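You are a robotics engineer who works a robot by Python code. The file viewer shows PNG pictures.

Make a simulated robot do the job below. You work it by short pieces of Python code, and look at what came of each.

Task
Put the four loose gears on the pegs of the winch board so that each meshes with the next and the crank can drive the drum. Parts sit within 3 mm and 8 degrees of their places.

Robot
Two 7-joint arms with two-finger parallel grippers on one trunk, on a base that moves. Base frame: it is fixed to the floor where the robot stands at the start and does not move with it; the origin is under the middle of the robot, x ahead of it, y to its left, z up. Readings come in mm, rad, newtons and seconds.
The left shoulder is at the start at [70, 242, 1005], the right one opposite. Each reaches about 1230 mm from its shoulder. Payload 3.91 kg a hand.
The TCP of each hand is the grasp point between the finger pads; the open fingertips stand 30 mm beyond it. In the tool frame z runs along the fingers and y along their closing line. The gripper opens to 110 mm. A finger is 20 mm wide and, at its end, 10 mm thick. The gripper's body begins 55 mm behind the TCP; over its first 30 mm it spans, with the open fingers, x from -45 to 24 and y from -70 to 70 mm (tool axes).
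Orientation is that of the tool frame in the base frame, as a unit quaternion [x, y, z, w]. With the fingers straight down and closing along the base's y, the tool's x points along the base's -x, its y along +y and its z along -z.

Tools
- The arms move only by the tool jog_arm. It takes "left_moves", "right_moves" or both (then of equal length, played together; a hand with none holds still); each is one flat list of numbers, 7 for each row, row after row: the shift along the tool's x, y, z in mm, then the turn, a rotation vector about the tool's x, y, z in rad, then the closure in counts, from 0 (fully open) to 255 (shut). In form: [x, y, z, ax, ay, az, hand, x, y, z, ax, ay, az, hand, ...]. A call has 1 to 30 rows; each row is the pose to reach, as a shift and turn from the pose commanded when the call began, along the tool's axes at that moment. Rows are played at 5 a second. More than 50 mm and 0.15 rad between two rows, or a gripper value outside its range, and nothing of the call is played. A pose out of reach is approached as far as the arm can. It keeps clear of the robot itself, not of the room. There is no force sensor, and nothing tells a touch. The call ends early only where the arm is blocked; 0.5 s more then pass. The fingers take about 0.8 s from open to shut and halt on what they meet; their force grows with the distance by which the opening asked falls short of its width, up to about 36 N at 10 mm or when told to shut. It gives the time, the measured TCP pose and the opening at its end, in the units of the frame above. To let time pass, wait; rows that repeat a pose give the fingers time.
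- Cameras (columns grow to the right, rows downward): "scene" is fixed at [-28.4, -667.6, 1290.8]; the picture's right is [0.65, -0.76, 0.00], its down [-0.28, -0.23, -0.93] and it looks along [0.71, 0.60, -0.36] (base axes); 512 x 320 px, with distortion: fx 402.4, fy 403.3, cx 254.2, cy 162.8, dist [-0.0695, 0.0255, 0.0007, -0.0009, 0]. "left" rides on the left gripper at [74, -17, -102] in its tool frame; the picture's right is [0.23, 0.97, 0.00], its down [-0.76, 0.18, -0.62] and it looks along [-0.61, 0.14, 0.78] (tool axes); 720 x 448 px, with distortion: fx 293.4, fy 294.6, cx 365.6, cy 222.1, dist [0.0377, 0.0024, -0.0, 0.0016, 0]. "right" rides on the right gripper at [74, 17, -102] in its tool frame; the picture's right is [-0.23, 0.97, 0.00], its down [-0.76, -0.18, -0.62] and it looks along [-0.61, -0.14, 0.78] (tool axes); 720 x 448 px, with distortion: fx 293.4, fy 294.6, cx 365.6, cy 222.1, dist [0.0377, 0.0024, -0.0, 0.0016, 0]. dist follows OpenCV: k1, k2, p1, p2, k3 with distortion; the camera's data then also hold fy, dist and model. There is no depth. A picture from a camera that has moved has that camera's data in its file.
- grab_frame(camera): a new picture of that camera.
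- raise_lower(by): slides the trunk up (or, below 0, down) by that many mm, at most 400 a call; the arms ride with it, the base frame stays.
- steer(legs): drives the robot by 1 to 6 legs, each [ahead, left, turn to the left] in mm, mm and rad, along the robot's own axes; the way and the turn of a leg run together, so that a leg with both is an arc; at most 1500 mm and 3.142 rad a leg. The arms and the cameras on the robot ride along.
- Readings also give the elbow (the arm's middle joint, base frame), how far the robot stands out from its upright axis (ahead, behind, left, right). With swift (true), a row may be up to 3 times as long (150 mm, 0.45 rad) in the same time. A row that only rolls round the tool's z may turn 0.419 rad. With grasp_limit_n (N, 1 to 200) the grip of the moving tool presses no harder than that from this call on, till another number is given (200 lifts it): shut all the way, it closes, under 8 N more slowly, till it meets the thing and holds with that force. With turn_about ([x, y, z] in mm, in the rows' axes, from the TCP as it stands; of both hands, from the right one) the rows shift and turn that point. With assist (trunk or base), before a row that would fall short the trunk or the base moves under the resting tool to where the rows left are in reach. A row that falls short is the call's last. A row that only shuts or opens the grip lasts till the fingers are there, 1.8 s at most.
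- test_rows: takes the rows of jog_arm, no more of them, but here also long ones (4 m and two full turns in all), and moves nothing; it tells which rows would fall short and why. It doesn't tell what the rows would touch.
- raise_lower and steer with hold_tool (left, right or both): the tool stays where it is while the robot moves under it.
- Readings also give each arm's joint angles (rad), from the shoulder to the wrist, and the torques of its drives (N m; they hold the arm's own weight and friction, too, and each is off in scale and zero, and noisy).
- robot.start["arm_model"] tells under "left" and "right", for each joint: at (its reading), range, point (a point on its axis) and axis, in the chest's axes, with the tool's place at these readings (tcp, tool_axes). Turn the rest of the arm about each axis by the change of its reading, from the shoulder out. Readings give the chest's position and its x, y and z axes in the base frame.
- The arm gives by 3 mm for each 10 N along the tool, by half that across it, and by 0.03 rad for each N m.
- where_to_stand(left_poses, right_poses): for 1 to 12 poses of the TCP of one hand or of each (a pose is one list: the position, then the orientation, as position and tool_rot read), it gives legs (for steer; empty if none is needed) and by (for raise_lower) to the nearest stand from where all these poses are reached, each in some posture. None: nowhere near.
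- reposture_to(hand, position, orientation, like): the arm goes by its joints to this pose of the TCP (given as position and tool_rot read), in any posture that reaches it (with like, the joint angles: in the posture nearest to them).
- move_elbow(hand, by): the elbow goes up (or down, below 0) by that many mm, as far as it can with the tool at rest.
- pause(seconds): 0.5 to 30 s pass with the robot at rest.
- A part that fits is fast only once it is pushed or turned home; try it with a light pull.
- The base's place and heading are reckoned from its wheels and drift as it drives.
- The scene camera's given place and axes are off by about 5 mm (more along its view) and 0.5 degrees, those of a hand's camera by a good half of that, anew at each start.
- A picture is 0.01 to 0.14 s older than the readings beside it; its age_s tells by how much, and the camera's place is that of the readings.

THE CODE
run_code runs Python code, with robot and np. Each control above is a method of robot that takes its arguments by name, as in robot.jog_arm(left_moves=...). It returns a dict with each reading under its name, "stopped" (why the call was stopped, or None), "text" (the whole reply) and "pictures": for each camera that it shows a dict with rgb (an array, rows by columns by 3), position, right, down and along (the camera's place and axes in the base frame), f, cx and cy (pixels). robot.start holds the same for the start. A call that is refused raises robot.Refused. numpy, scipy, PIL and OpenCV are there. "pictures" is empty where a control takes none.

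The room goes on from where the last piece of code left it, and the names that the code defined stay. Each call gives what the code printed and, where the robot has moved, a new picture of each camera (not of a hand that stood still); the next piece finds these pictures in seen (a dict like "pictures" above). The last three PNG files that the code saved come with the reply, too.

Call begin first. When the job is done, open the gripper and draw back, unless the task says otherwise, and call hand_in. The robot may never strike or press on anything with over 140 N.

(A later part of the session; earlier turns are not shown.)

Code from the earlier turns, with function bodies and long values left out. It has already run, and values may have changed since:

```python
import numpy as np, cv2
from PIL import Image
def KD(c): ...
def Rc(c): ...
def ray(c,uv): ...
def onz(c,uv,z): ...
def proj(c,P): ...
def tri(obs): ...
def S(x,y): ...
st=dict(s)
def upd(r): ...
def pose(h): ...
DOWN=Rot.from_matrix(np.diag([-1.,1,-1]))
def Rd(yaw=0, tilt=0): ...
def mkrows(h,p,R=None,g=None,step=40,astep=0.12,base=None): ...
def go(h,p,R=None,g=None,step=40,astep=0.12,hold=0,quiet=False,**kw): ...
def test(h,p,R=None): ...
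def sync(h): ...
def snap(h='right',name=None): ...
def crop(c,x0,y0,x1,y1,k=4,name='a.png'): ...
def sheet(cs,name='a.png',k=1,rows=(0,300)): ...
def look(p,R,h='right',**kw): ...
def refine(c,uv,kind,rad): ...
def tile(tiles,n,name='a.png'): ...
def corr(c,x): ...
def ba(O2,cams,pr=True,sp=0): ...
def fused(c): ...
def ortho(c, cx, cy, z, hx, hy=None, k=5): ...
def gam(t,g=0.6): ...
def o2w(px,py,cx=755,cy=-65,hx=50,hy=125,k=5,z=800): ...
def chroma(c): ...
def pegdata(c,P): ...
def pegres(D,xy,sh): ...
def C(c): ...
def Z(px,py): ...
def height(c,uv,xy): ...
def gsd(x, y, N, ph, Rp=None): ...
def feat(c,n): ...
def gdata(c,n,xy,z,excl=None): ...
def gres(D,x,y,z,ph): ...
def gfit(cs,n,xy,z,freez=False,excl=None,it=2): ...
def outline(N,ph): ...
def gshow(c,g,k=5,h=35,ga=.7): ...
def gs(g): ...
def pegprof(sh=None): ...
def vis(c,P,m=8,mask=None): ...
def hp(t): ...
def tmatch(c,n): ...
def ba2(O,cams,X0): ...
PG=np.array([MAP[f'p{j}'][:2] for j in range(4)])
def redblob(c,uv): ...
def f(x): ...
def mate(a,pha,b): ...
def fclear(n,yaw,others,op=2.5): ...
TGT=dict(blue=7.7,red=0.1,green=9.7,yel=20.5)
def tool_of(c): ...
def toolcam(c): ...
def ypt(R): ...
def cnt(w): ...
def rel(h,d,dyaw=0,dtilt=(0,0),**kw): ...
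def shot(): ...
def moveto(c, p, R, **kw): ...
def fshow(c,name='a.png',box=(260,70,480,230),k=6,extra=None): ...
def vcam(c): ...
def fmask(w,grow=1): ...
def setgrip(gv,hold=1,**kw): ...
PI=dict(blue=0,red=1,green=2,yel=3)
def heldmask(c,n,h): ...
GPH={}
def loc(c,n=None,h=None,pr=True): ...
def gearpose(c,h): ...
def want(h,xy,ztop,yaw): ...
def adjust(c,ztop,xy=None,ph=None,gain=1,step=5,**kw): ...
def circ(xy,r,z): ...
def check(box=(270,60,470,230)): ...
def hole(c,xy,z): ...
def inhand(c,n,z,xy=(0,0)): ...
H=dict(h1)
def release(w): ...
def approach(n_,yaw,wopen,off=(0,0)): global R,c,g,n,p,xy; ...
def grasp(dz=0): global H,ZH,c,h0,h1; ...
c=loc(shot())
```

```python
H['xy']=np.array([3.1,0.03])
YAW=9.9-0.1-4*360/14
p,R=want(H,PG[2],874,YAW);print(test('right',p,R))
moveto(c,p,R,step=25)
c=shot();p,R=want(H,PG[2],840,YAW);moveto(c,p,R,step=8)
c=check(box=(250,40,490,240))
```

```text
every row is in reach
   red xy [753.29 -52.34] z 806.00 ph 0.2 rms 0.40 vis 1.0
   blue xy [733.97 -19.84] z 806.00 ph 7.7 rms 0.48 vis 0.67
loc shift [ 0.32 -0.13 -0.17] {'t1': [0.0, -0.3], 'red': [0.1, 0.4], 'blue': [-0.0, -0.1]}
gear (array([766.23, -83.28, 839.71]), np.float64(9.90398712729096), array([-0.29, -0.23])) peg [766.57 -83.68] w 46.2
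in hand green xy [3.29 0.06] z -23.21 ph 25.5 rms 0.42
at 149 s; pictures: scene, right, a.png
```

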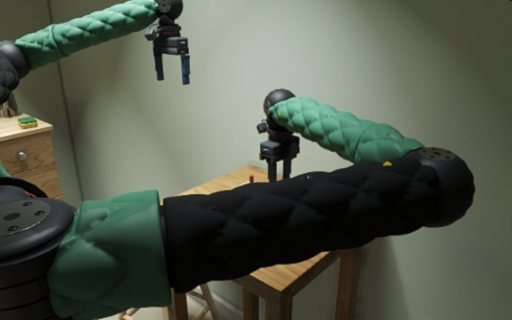

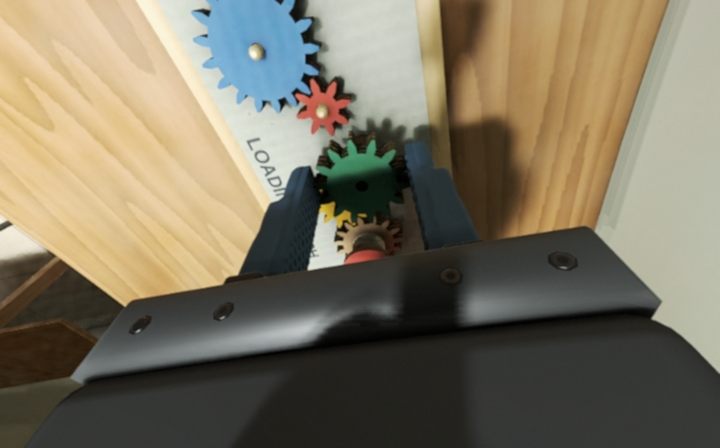

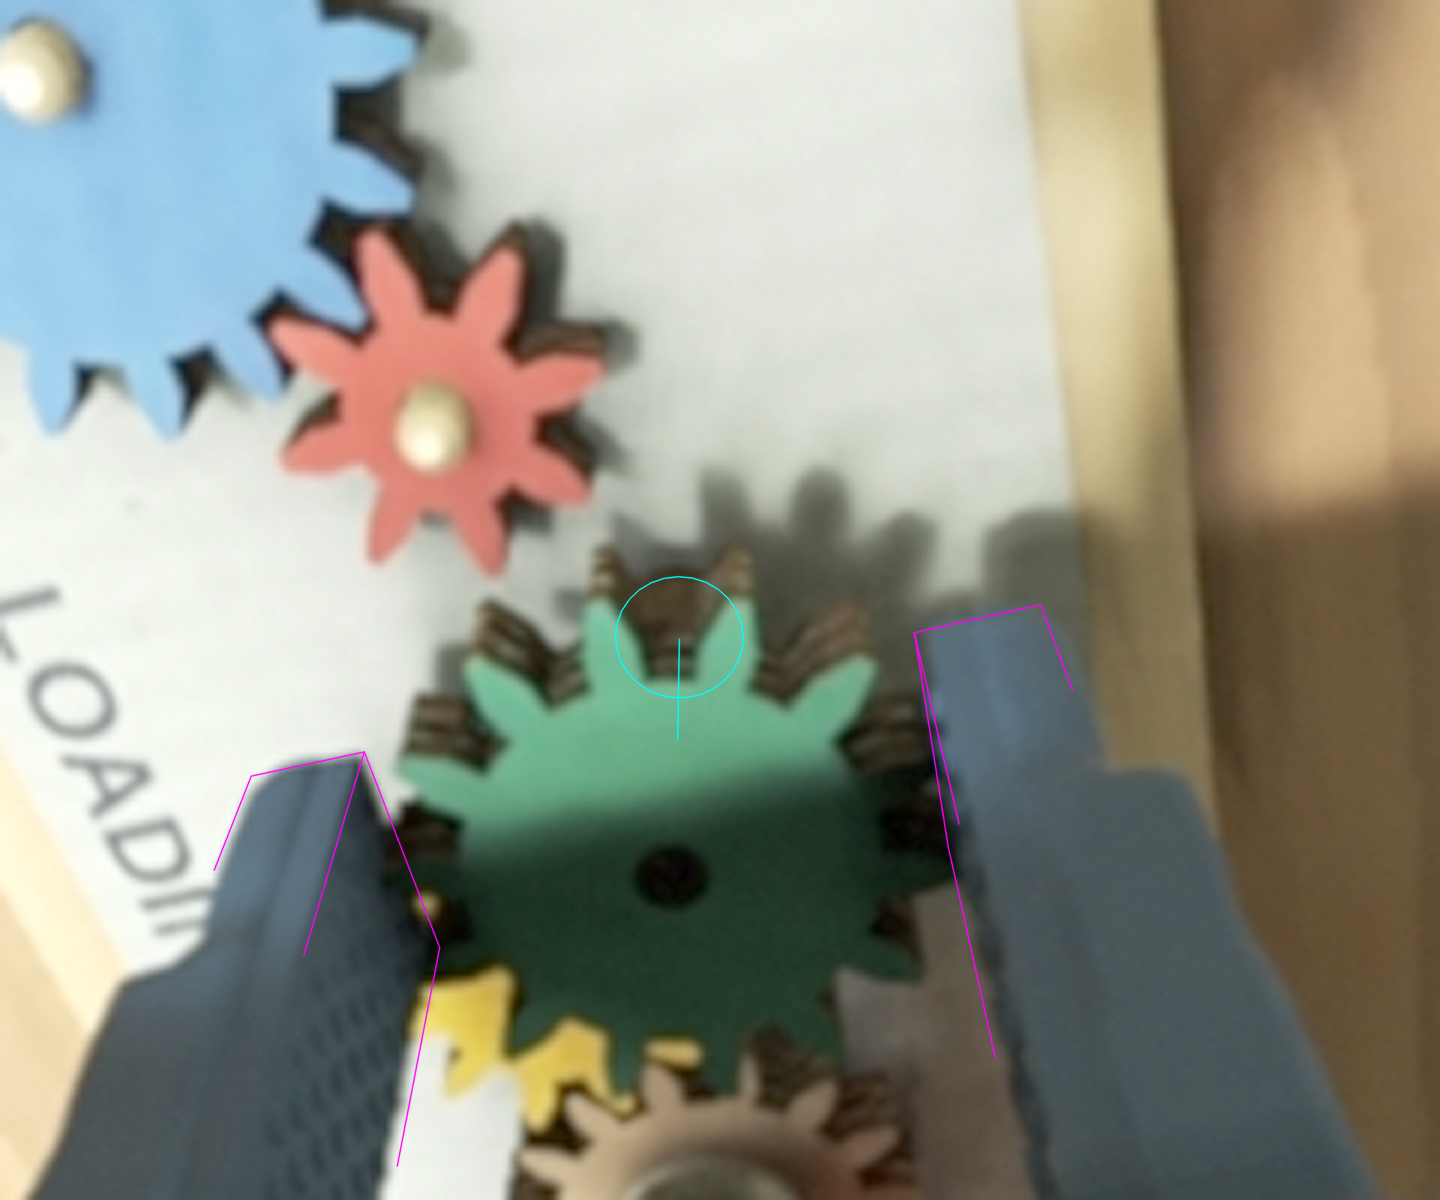

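```python
adjust(c,830,gain=.5,step=3);c=check(box=(250,40,490,240))
```

```text
adjust [ 0.17 -0.2  -9.71] -0.0
   red xy [753.13 -51.39] z 806.00 ph 0.1 rms 0.39 vis 0.83
   blue xy [733.93 -19.05] z 806.00 ph 7.8 rms 0.47 vis 0.83
loc shift [ 0.52 -0.87  0.35] {'t1': [-0.1, 0.0], 'red': [0.3, 0.4], 'blue': [0.0, -0.2]}
gear (array([766.2, -83.4, 829.9]), np.float64(9.903056615691398), array([-0.28, -0.36])) peg [766.57 -83.68] w 46.2
in hand green xy [3.37 0.06] z -23.21 ph 25.6 rms 0.42
at 151 s; pictures: scene, right, a.png
```

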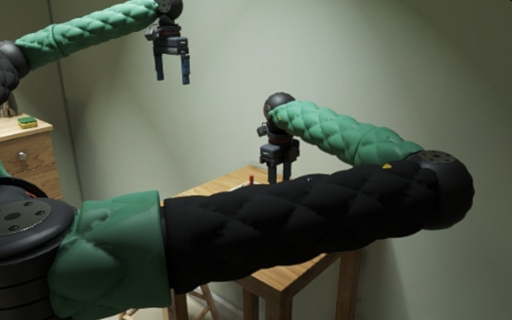

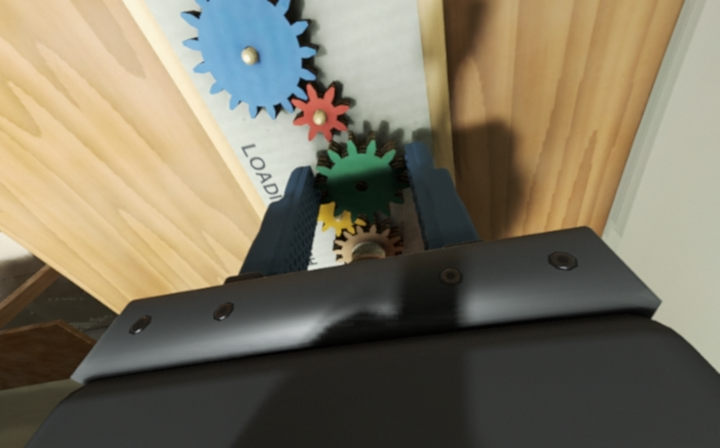

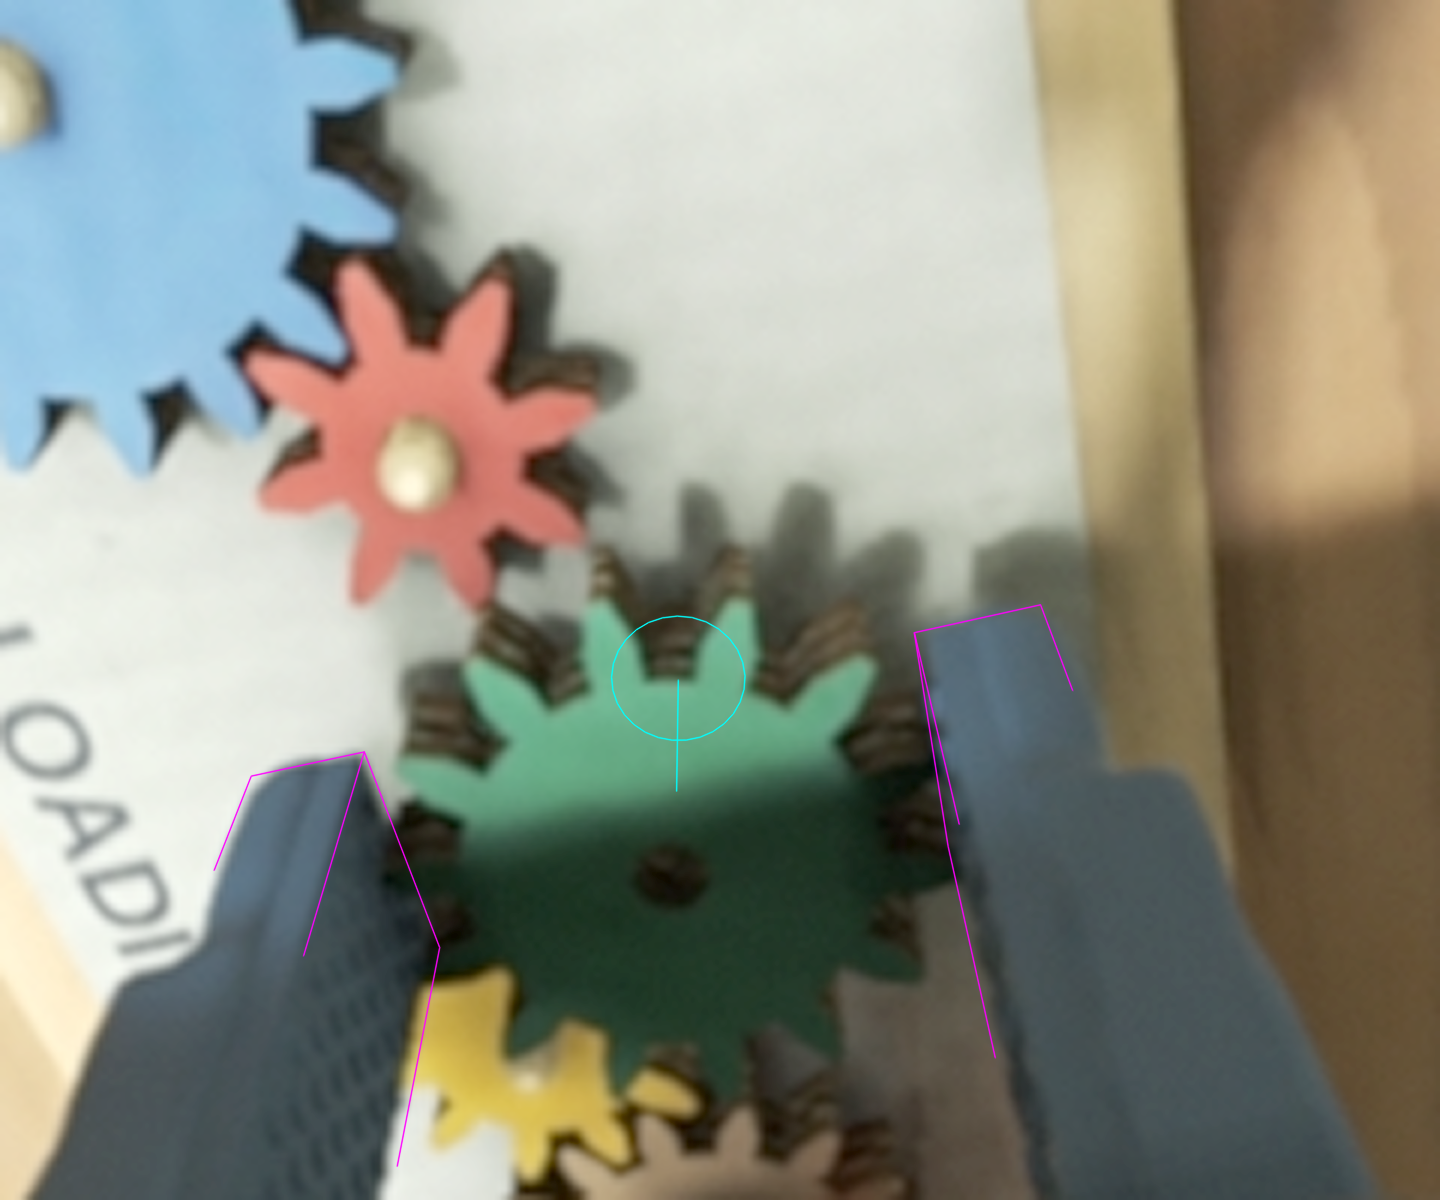

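```python
adjust(c,815,gain=.7,step=2);c=check(box=(250,40,490,240))
```

```text
adjust [  0.26  -0.2  -14.9 ] -0.0
   red xy [753.46 -52.01] z 806.00 ph 0.6 rms 0.38 vis 0.75
   blue xy [734.22 -19.76] z 806.00 ph 7.9 rms 0.44 vis 0.83
loc shift [ 0.2  -0.2   0.31] {'t1': [-0.3, -0.1], 'red': [0.3, 0.6], 'blue': [0.1, -0.2]}
gear (array([766.57, -83.95, 814.21]), np.float64(9.950810632141398), array([-0.38, -0.35])) peg [766.57 -83.68] w 46.2
in hand green xy [ 3.35 -0.02] z -23.21 ph 25.4 rms 0.50
at 153 s; pictures: scene, right, a.png
```

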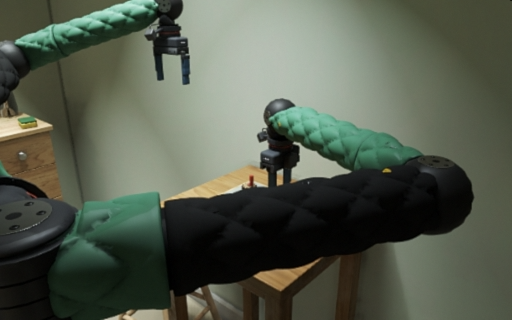

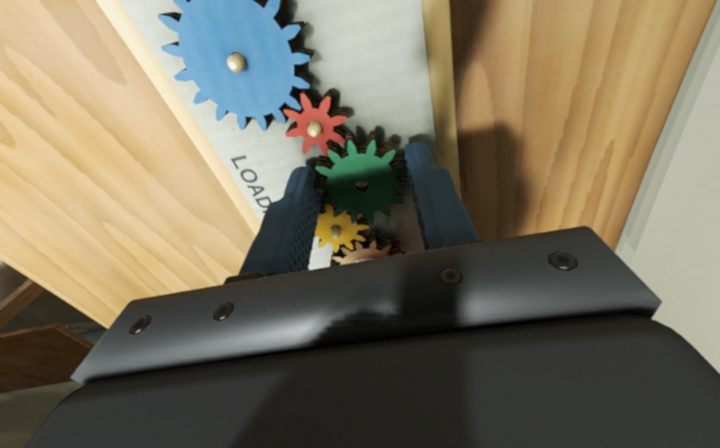

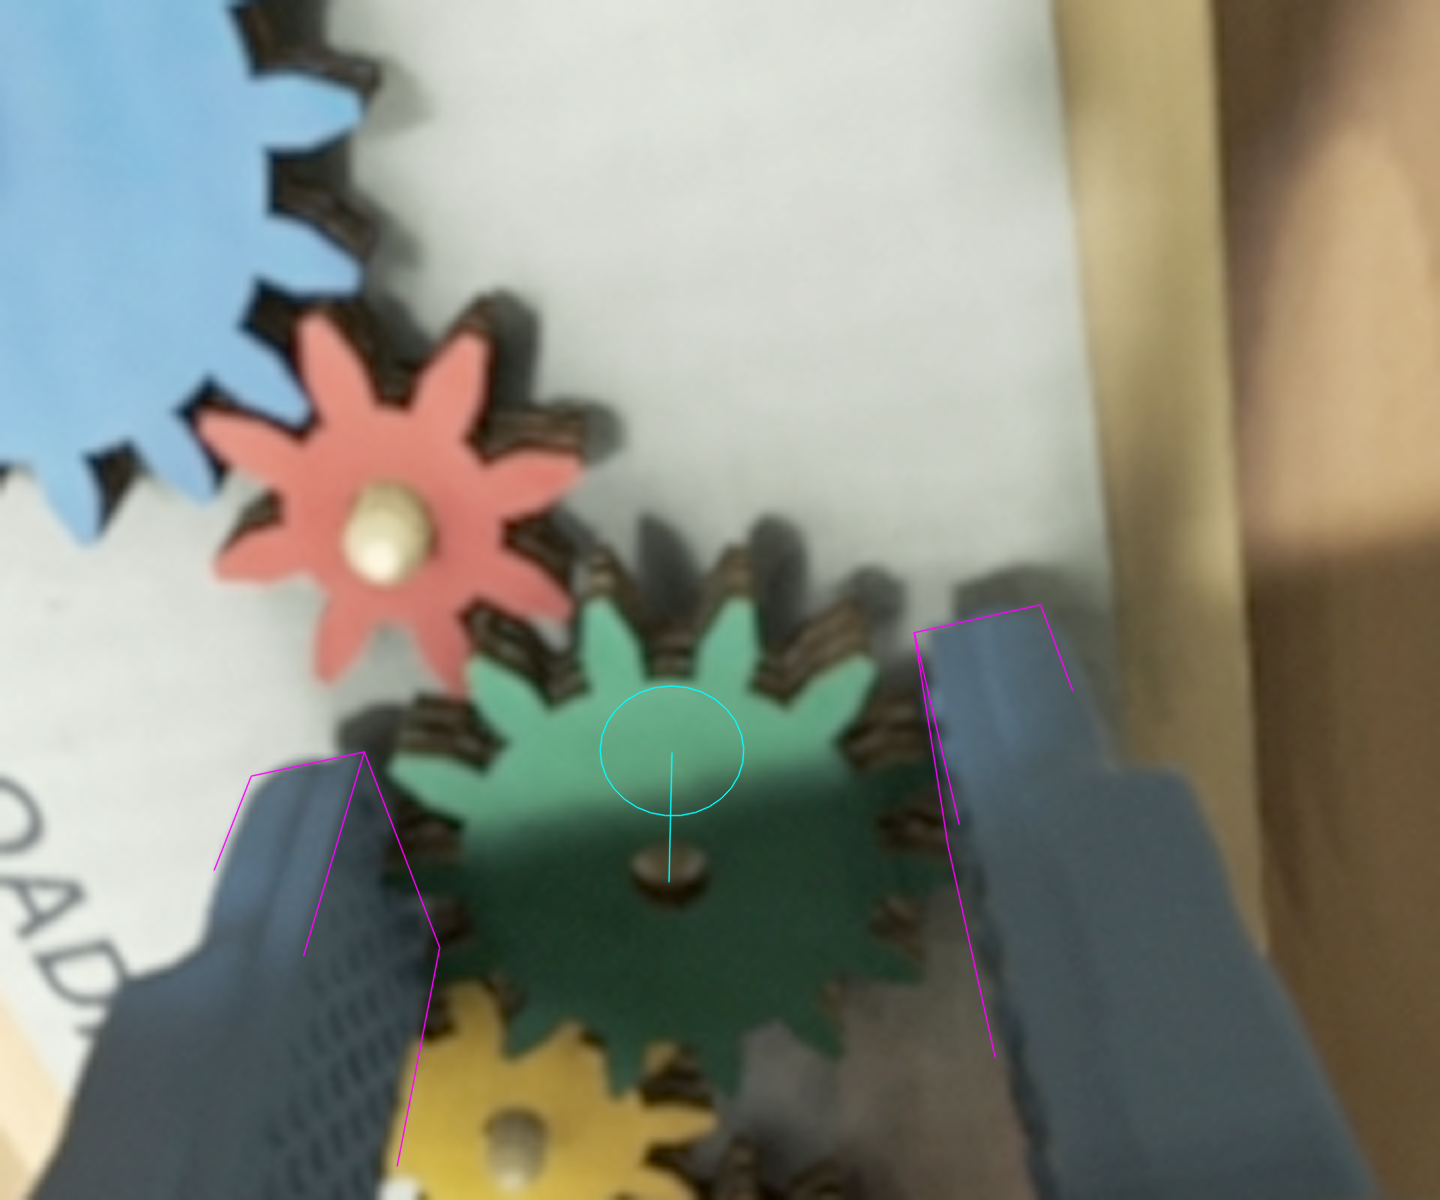

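```python
adjust(c,806,gain=.5,step=2);c=check(box=(250,40,490,250))
```

```text
adjust [ 0.    0.14 -8.21] -0.05
   red xy [753.73 -51.61] z 806.00 ph 0.4 rms 0.38 vis 0.75
   blue xy [734.52 -19.24] z 806.00 ph 7.9 rms 0.44 vis 0.83
loc shift [-0.01 -0.65  0.47] {'t1': [-0.3, -0.1], 'red': [0.3, 0.4], 'blue': [0.2, -0.1]}
gear (array([766.68, -83.87, 806.44]), np.float64(9.919824756472394), array([-0.33, -0.27])) peg [766.57 -83.68] w 46.2
in hand green xy [ 3.25 -0.19] z -23.21 ph 25.3 rms 0.55
at 155 s; pictures: scene, right, a.png
```

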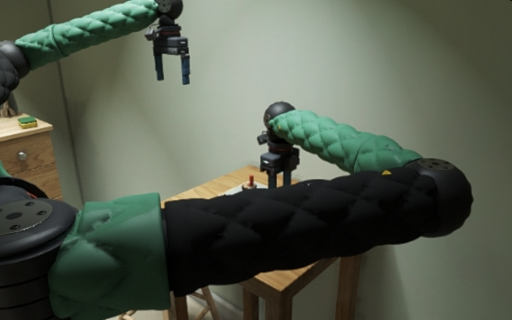

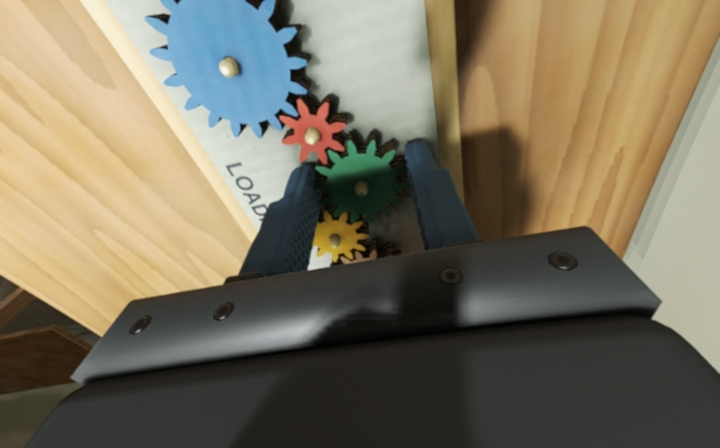

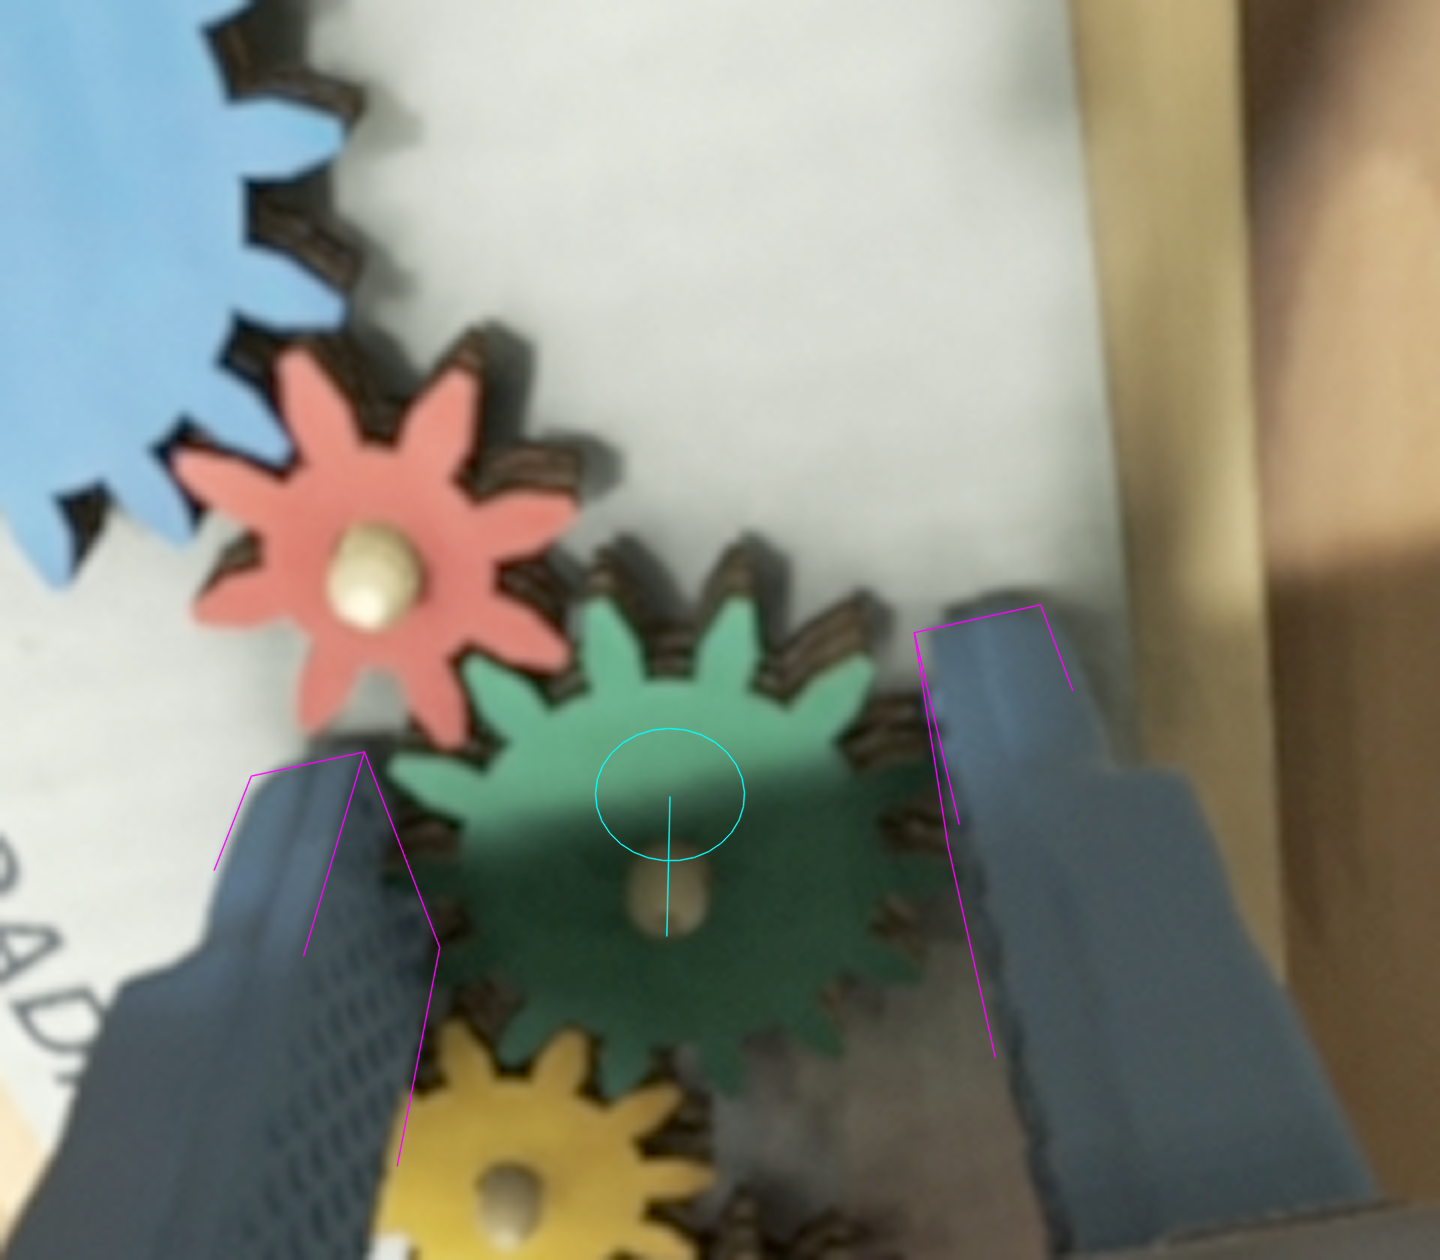

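```python
rel('right',[0,0,-0.4]);c=release(53)
sync('right');go('right',[765,-65,930],Rd(5),g=0,step=30,quiet=True)
cT=loc(shot())
sync('right');go('right',[680,-70,930],Rd(0,-30),step=30,quiet=True)
sync('right');go('right',[665,-65,875],Rd(0,-30),step=20,quiet=True)
cL=loc(shot(),pr=False)
for k in ['blue','red','green','yel']:
    g=gfit([cT,cL,c],k,PG[PI[k]],806,True,excl=fmask(110));print(gs(g),'off',g['xy']-PG[PI[k]])
Image.fromarray(gam(ortho(cT,750,-65,806,48,118,k=6),.85)).save('b.png')
crop(cL,200,50,560,220,4,'c.png')
```

```text
w 52.9
after release green xy [ 3.36 -0.34] z -23.21 ph 25.5 rms 0.56
green xy [766.4  -83.87] z 806.00 ph 9.5 rms 0.56
   drum xy [ 749.22 -145.71] z 806.30 ph 6.7 rms 0.65 vis 1.0
   red xy [753.56 -51.67] z 806.00 ph 44.7 rms 0.47 vis 1.0
   yel xy [ 742.23 -111.76] z 806.00 ph 19.8 rms 0.55 vis 1.0
   blue xy [734.24 -19.09] z 806.00 ph 7.7 rms 0.49 vis 0.83
   green xy [766.28 -82.84] z 806.00 ph 9.5 rms 0.51 vis 1.0
loc shift [ 0.16 -0.76  0.04] {'t1': [0.1, -0.1], 'red': [-0.0, 0.3], 'blue': [-0.0, 0.0]}
green xy [766.44 -83.63] z 806.00 ph 9.6 rms 0.53
   crank xy [756.07  19.41] z 805.70 ph 19.4 rms 0.68 vis 1.0
   drum xy [ 749.92 -152.11] z 806.30 ph 17.5 rms 0.80 vis 1.0
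   red xy [753.12 -52.76] z 806.00 ph 0.2 rms 0.46 vis 1.0
   yel xy [ 741.68 -112.57] z 806.00 ph 20.5 rms 0.47 vis 1.0
   blue xy [733.86 -20.18] z 806.00 ph 8.3 rms 0.46 vis 1.0
   green xy [766.32 -83.73] z 806.00 ph 9.7 rms 0.50 vis 1.0
loc shift [0.35 0.03 0.35] {'red': [0.2, 0.0], 'yel': [-0.5, 0.4], 'blue': [0.3, 0.1], 'green': [0.0, -0.3]}
blue xy [734.35 -20.  ] z 806.75 ph 8.1 rms 0.49 off [-0.04 -0.09]
red xy [753.65 -52.45] z 806.49 ph 44.9 rms 0.51 off [0.01 0.17]
green xy [766.53 -83.46] z 806.90 ph 9.6 rms 0.53 off [-0.05  0.22]
yel xy [ 742.19 -112.86] z 805.05 ph 20.4 rms 0.56 off [-0.15  0.19]
at 167 s; pictures: scene, right, a.png, b.png, c.png
```

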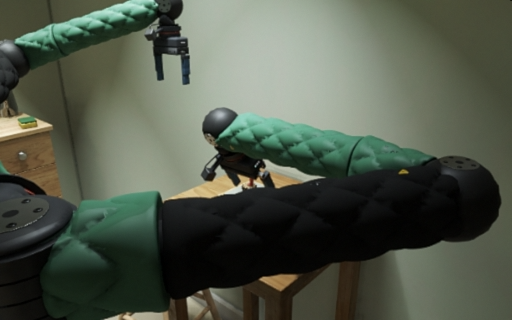

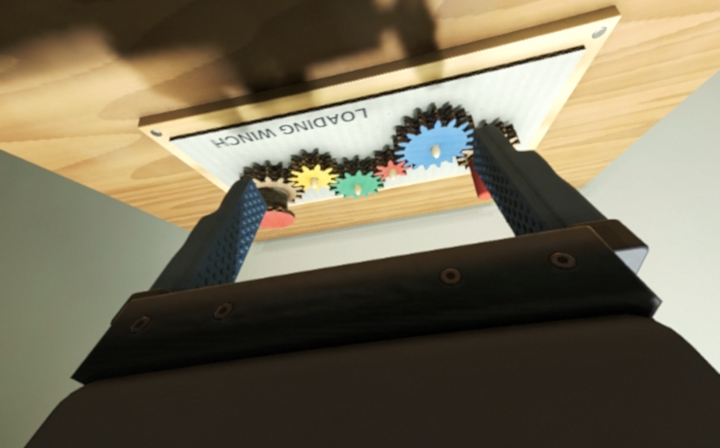

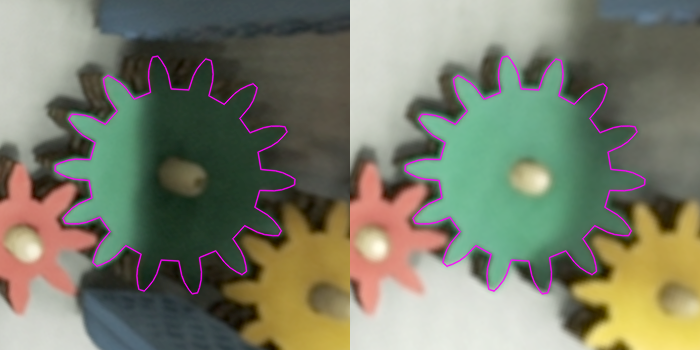

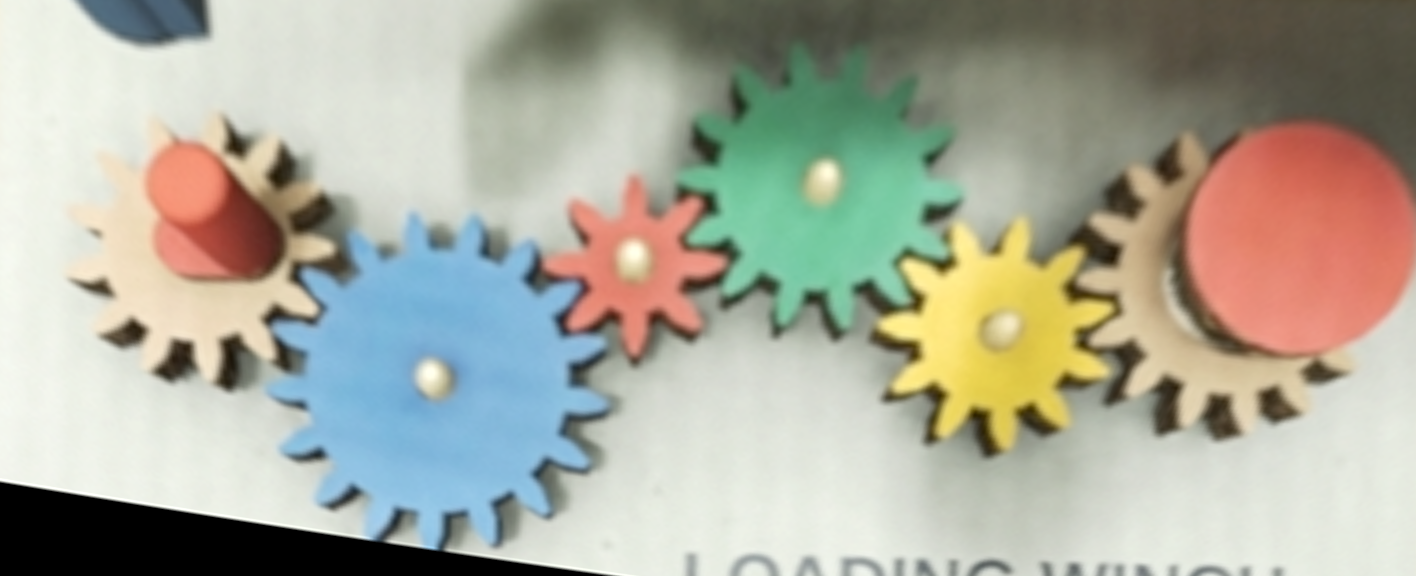

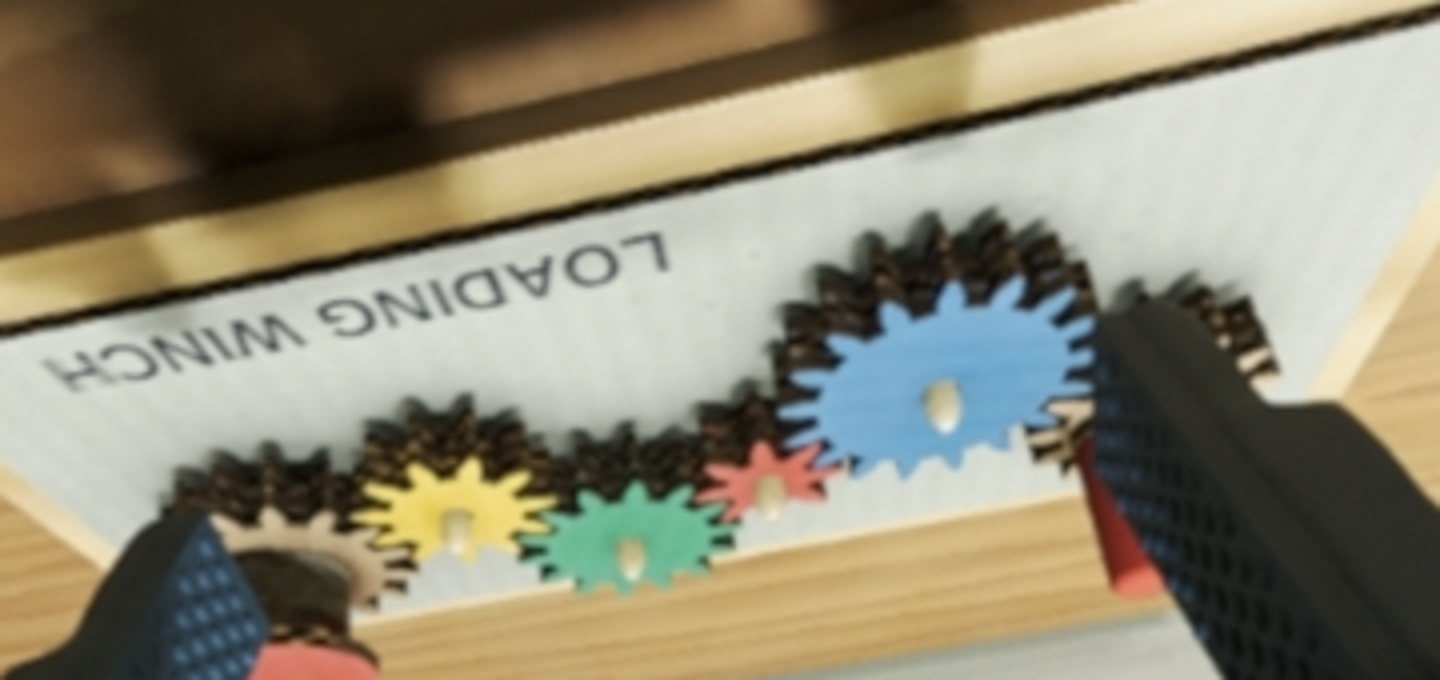

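```python
sync('right');go('right',[660,-90,960],Rd(0,-15),step=25,quiet=True)
go('right',[660,-300,1060],Rd(0,0),step=35)
robot.pause(seconds=2)
cs=robot.grab_frame(camera='scene')['pictures']['scene'];crop(cs,170,150,390,260,6)
print(st['left_width'],st['right_width'])
```

```text
right at [ 663.1 -301.6 1060.1] err [ 3.1 -1.6  0.1] rot err deg [0.11 0.11 0.23] w 110.1
110.2 110.1
at 173 s; pictures: scene, right, a.png
```

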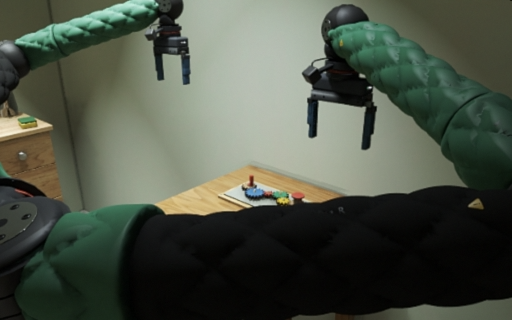

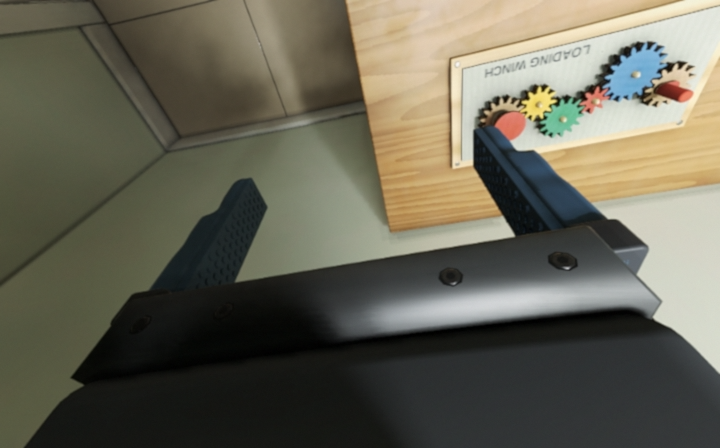

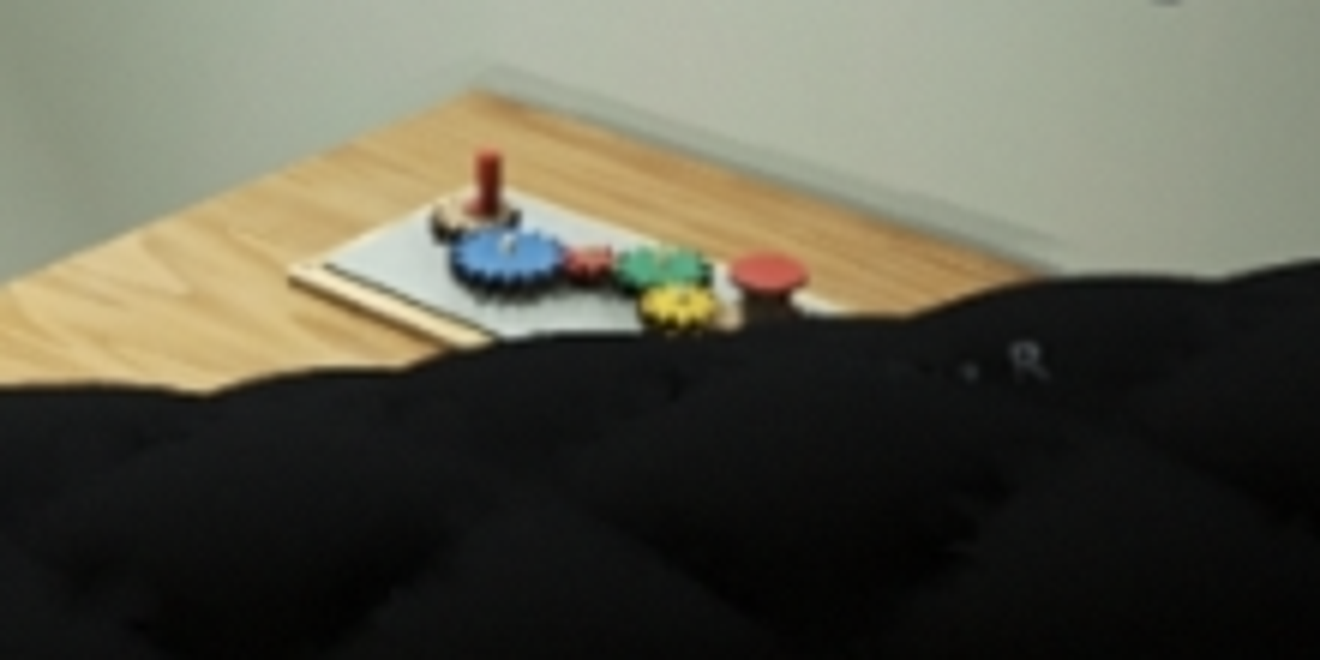

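Request:
hand_in()

```text
Handed in.
```

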